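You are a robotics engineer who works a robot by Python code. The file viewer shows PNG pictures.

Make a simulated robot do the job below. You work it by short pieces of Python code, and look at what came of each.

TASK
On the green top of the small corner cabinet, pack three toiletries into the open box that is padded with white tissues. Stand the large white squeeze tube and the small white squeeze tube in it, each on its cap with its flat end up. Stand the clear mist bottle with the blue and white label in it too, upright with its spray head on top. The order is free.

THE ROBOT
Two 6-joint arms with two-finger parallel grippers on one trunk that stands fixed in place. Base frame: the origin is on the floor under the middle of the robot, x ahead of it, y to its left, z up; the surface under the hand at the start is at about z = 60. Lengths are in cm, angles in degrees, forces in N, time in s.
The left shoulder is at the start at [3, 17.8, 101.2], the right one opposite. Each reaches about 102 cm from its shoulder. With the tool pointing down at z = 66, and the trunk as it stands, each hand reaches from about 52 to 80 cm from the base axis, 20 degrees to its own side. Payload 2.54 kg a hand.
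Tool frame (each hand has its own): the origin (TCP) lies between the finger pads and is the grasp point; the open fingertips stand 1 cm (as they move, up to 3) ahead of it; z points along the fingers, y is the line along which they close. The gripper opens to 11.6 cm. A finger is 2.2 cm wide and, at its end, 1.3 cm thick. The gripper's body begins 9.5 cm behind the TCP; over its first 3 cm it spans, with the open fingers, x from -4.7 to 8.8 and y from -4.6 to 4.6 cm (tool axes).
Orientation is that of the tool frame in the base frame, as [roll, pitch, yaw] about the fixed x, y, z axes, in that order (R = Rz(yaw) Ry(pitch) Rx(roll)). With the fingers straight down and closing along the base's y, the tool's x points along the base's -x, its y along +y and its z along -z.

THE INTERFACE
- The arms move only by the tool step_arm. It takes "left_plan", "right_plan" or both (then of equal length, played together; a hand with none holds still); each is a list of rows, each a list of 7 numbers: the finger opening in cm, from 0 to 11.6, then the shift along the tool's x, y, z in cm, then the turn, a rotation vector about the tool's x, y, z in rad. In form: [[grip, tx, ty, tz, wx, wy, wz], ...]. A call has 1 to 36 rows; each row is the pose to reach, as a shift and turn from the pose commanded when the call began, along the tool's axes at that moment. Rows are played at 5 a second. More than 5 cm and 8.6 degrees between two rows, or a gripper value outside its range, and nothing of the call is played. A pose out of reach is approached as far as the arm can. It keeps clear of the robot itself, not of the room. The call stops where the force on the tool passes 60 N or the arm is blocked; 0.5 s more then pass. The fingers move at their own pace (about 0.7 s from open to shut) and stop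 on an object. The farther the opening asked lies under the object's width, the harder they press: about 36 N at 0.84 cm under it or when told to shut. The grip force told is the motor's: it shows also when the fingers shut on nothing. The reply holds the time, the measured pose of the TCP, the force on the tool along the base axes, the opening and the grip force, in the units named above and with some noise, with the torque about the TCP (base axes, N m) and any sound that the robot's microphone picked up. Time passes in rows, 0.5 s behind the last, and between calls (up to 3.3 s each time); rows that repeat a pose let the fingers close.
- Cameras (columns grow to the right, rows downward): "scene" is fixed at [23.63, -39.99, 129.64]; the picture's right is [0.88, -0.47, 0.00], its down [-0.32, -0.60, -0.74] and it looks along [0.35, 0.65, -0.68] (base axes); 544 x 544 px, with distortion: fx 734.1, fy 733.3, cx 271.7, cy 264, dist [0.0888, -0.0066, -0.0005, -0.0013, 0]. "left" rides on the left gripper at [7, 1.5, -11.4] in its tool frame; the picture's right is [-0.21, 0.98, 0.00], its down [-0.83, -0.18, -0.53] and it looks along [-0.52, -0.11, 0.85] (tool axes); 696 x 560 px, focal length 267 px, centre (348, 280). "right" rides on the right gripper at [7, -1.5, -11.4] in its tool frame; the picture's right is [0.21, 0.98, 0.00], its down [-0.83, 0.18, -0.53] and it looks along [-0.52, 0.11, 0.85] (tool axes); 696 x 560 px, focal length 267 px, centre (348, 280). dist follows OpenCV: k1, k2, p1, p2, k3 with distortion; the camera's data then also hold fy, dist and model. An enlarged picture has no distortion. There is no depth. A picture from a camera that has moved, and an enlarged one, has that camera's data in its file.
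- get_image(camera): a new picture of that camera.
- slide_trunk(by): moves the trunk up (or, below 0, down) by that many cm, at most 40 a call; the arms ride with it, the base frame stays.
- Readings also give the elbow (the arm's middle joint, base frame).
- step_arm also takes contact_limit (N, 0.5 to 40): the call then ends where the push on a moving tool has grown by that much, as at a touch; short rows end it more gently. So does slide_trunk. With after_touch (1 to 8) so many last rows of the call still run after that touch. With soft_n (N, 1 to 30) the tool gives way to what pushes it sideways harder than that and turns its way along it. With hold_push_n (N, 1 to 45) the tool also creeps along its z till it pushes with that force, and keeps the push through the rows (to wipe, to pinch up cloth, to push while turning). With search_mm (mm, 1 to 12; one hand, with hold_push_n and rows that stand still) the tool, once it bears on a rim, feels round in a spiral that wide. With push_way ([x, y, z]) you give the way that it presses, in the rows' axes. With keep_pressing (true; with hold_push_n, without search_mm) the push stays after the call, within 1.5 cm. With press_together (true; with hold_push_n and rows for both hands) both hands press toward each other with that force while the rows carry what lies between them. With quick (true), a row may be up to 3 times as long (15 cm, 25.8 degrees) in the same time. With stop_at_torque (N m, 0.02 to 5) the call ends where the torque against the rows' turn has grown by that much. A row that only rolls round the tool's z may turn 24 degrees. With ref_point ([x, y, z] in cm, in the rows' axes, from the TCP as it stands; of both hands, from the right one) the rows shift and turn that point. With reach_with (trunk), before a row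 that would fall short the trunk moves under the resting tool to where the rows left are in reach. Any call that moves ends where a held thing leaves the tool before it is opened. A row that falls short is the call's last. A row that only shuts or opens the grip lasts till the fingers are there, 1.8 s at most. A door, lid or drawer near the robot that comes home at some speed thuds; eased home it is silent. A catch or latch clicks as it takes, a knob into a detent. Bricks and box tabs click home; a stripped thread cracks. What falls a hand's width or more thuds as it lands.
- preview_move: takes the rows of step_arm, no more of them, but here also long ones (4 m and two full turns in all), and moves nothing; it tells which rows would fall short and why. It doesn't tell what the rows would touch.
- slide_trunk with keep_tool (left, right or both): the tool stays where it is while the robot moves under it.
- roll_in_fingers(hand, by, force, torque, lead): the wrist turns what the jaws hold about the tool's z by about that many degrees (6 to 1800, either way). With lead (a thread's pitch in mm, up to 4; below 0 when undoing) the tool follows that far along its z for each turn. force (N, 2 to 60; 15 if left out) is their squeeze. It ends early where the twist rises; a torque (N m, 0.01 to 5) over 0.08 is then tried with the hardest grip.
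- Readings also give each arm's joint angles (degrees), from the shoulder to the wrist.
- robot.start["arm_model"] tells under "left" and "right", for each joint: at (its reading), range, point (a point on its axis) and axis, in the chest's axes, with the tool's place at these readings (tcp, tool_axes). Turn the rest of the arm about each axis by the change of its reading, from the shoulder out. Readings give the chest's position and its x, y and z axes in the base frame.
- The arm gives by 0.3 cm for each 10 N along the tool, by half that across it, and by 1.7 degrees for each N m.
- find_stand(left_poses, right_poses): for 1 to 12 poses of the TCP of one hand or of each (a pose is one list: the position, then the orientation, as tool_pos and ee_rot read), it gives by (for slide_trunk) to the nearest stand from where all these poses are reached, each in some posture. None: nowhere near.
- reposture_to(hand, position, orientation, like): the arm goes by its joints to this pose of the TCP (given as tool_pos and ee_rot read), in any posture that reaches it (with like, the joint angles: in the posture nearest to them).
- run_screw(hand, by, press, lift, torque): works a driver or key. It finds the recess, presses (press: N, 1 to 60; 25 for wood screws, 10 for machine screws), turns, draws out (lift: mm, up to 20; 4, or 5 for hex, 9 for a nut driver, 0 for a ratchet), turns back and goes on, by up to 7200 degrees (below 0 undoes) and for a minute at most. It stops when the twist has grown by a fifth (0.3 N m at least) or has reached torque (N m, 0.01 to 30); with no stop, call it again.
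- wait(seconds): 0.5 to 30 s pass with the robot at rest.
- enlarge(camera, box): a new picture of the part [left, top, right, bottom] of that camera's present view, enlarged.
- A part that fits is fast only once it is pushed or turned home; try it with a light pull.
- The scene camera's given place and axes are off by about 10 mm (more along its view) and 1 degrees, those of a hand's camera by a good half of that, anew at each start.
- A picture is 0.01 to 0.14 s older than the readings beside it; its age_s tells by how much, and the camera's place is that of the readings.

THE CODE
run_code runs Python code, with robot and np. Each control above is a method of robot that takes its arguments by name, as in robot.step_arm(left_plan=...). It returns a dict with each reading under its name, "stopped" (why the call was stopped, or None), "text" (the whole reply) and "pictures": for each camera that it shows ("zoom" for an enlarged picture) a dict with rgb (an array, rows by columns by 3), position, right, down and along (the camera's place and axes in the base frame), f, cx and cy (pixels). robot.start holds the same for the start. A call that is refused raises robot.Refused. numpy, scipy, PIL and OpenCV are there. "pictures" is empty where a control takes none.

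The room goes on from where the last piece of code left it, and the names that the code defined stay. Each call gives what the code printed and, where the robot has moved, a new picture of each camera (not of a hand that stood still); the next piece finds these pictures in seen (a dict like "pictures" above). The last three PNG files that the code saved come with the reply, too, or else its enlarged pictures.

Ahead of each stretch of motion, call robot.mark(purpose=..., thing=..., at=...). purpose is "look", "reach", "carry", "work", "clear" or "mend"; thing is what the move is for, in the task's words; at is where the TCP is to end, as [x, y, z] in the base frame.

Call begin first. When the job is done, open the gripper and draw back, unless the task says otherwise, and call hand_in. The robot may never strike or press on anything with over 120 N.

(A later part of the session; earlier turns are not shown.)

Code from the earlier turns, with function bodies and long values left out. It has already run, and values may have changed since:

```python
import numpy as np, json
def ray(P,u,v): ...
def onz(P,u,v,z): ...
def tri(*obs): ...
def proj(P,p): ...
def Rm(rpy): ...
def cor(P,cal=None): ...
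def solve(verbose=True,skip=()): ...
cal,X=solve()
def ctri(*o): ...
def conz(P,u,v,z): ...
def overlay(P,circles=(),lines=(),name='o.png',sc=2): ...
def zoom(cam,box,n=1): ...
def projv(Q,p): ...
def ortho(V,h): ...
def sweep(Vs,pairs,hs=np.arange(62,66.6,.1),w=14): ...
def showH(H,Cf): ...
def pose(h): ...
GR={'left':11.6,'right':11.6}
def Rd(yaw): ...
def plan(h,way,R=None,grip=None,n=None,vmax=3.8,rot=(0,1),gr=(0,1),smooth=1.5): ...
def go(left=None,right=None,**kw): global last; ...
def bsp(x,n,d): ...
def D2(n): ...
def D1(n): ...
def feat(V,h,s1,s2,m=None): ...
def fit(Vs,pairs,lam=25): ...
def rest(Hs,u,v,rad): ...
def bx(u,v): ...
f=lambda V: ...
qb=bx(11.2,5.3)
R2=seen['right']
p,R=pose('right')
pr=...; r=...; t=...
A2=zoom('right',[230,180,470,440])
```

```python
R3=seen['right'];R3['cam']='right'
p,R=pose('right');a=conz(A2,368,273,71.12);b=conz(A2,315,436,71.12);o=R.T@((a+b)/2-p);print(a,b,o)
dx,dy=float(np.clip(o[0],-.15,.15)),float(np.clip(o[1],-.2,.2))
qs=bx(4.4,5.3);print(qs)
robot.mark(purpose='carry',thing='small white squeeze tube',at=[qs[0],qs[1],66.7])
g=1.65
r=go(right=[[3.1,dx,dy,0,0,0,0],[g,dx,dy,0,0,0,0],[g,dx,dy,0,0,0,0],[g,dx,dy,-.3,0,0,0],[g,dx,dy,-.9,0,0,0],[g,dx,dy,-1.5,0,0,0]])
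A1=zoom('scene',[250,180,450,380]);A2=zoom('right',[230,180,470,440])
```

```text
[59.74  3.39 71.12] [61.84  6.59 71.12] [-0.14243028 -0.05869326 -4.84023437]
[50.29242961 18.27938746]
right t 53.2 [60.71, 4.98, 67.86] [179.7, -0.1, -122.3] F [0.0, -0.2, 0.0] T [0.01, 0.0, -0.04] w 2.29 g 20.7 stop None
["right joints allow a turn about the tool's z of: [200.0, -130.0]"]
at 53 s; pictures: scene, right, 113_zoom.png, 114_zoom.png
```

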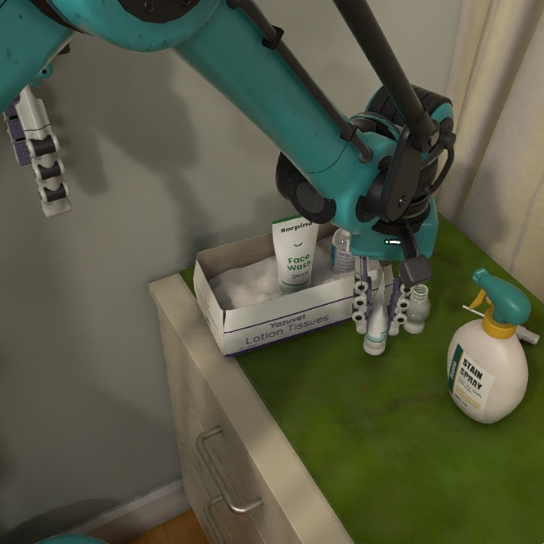

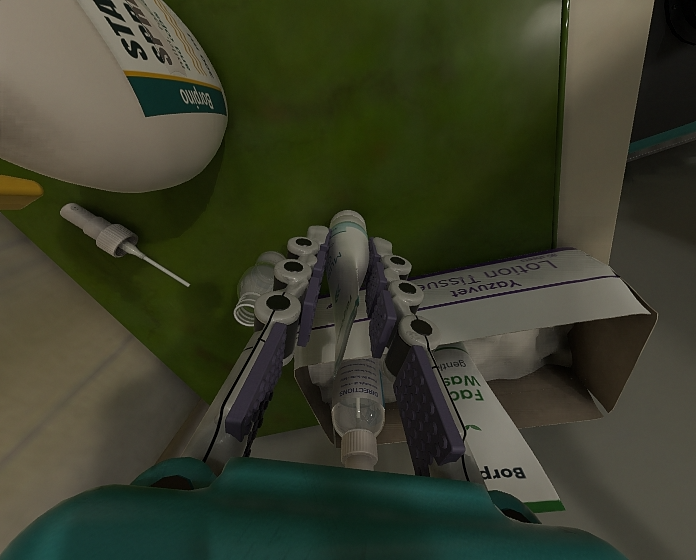

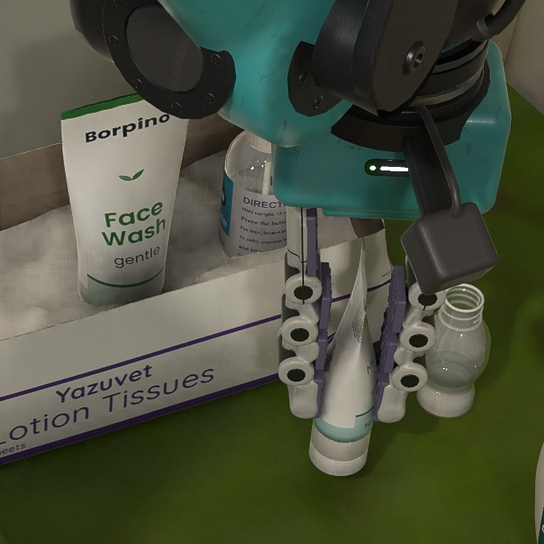

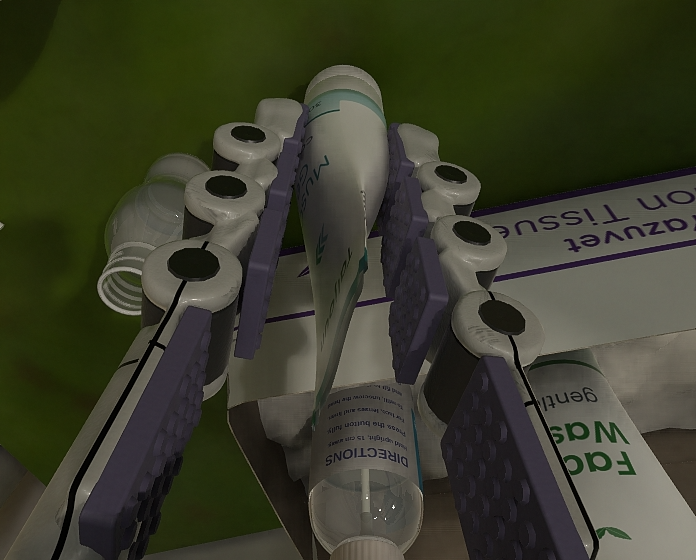

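```python
qs=bx(4.3,5.3)
pr=plan('right',[[60.2,5.1,76.5],[50.6,9.5,76.6],[qs[0],qs[1],76.4],[qs[0],qs[1],67.9]],Rd(-6.5),smooth=1.6,vmax=2.7,rot=(.08,.7))
t=robot.preview_move(right_plan=pr)['text'];print(t,len(pr),max(np.degrees(np.linalg.norm(np.diff(np.array(pr)[:,4:],axis=0),axis=1))))
if 'every row' in t:
    robot.mark(purpose='carry',thing='small white squeeze tube',at=[qs[0],qs[1],66.7])
    r=go(right=pr)
    if r['stopped'] is None:
        p,R=pose('right');o=R.T@(np.r_[qs[0],qs[1],p[2]]-p)
        r=go(right=[[g,o[0]*min(1,i/2),o[1]*min(1,i/2),.14*i,0,0,0] for i in range(1,14)],contact_limit=2.5)
    A1=zoom('scene',[180,170,380,370]);A2=zoom('right',[230,180,470,440])
```

```text
every row is in reach 21 7.36504783530976
right t 57.7 [50.5, 18.3, 67.93] [-180.0, 0.4, 173.2] F [0.0, -0.2, -0.9] T [-0.02, -0.01, -0.02] w 2.29 g 21.1 stop None
["right joints allow a turn about the tool's z of: [120.0, -210.0]"]
right t 60.1 [49.9, 18.23, 66.69] [-180.0, 0.4, 173.2] F [-0.6, -1.1, -0.1] T [0.04, 0.04, 0.02] w 2.29 g 21.0 stop stopped in row 10 (right hand): the force on the tool changed by as much as was asked; the commanded pose now lies on the row's line, as far along as the tool got
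["right joints allow a turn about the tool's z of: [120.0, -210.0]", "stopped in row 10 (right hand): the force on the tool changed by as much as was asked; the commanded pose now lies on the row's line, as far along as the tool got"]
at 60 s; pictures: scene, right, 119_zoom.png, 120_zoom.png
```

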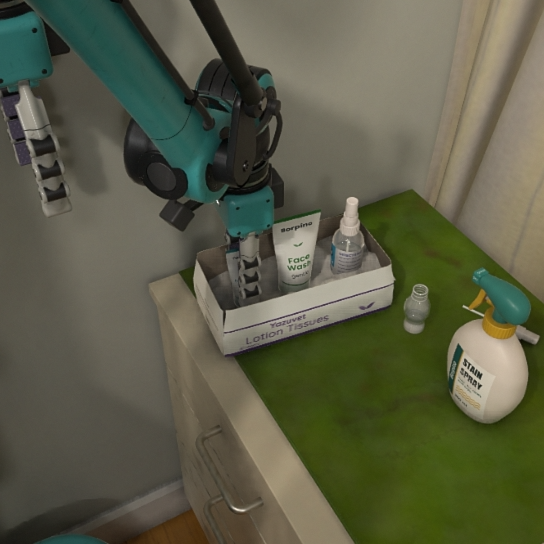

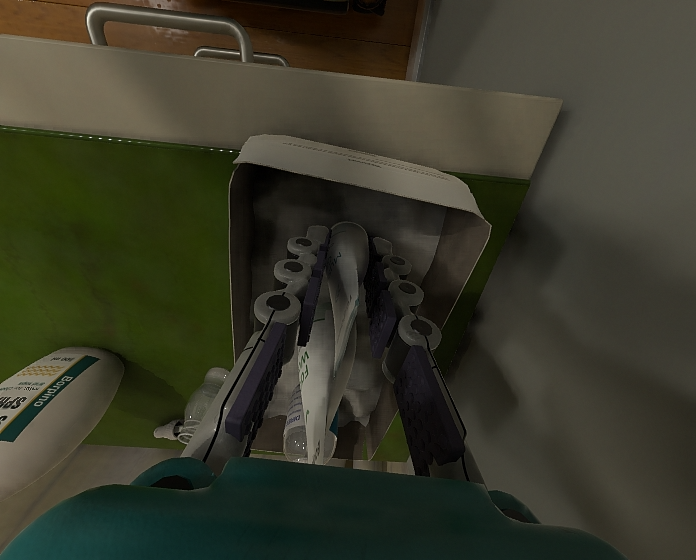

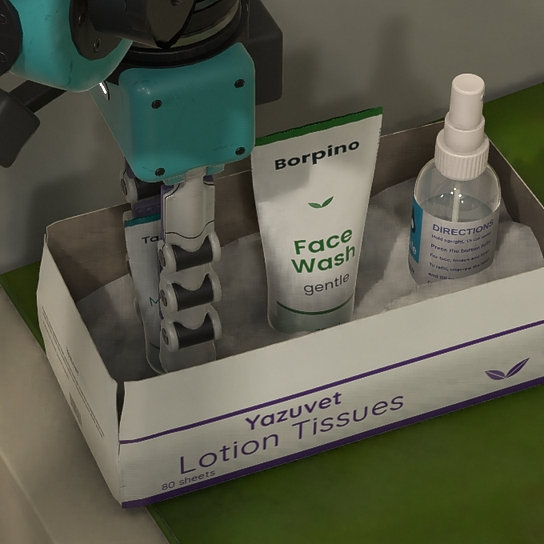

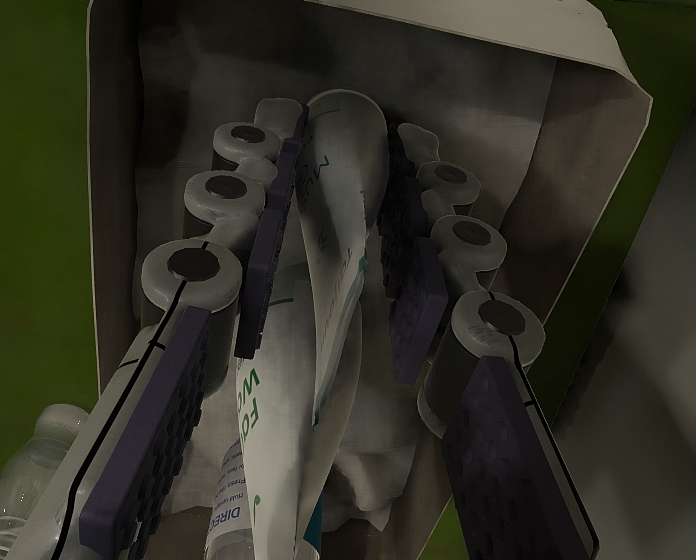

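```python
p,R=pose('right')
robot.mark(purpose='clear',thing='small white squeeze tube',at=[49.5,14,88])
GR['right']=4.3
pr=[[2.6,0,0,0,0,0,0],[3.4,0,0,0,0,0,0],[4.3,0,0,0,0,0,0]]+plan('right',[[p[0],p[1],79],[49.5,14,88]],None,vmax=3.2)
print(robot.preview_move(right_plan=pr)['text'])
r=go(right=pr)
F1=zoom('scene',[180,150,460,430]);F2=zoom('left',[270,240,450,430]);F3=zoom('scene',[200,180,400,360])
for n in('b00','b01','b10','b11','sbt'):print(n,proj(cor(F1),X[n]).round(0))
```

```text
every row is in reach
right t 64.3 [49.66, 13.85, 88.01] [179.7, 0.3, 173.2] F [0.2, -0.2, 0.4] T [0.0, 0.01, 0.04] w 4.28 g 0.2 stop None
["right joints allow a turn about the tool's z of: [130.0, -210.0]"]
b00 [ 88. 313.]
b01 [ 34. 200.]
b10 [411. 222.]
b11 [334. 123.]
sbt [468. 272.]
at 64 s; pictures: scene, right, 124_zoom.png, 125_zoom.png, 126_zoom.png
```

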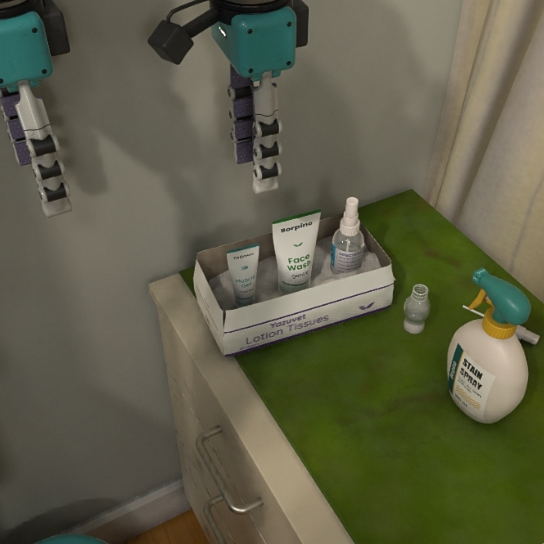

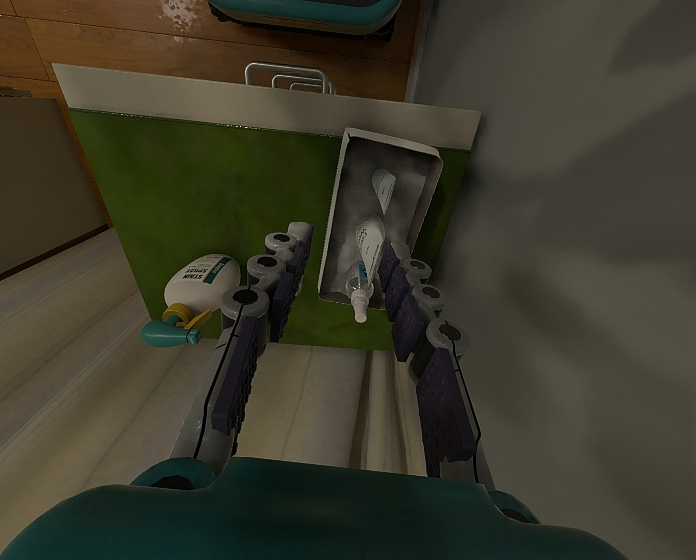

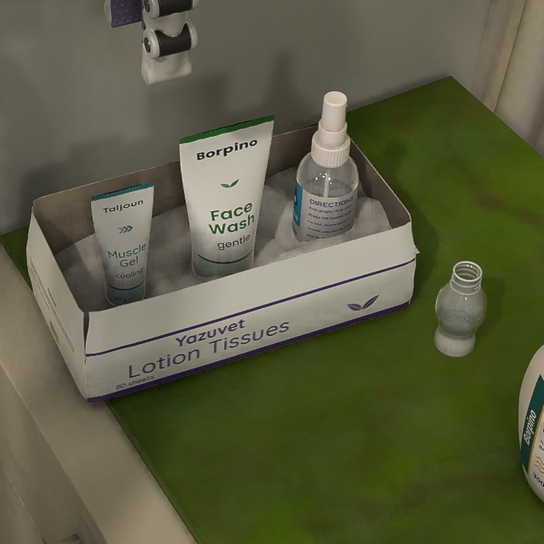

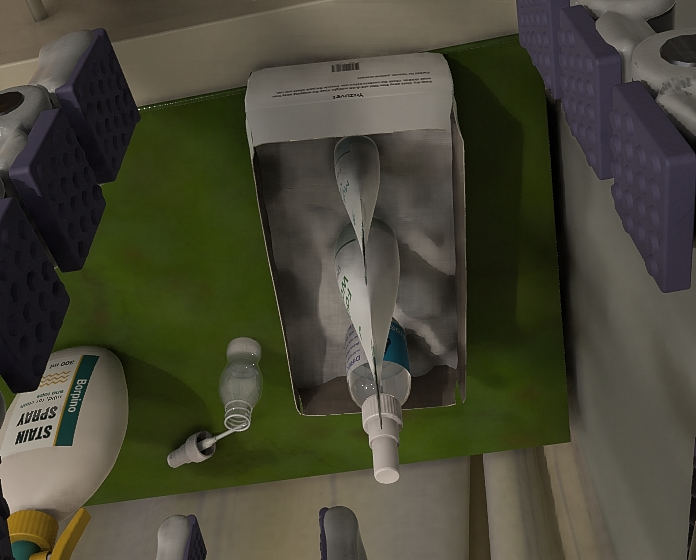

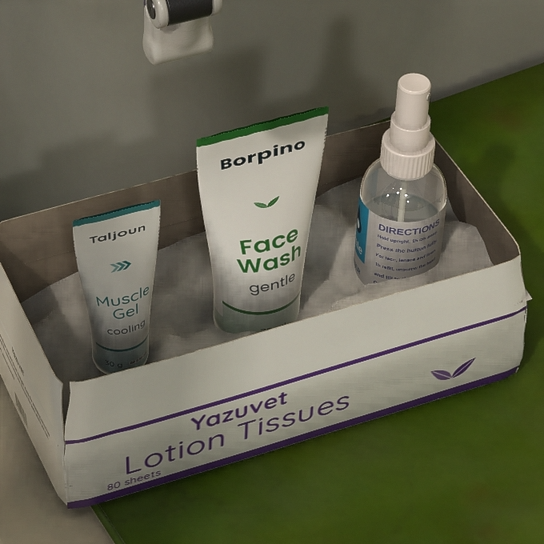

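Request:
hand_in()

```text
Handed in.
```

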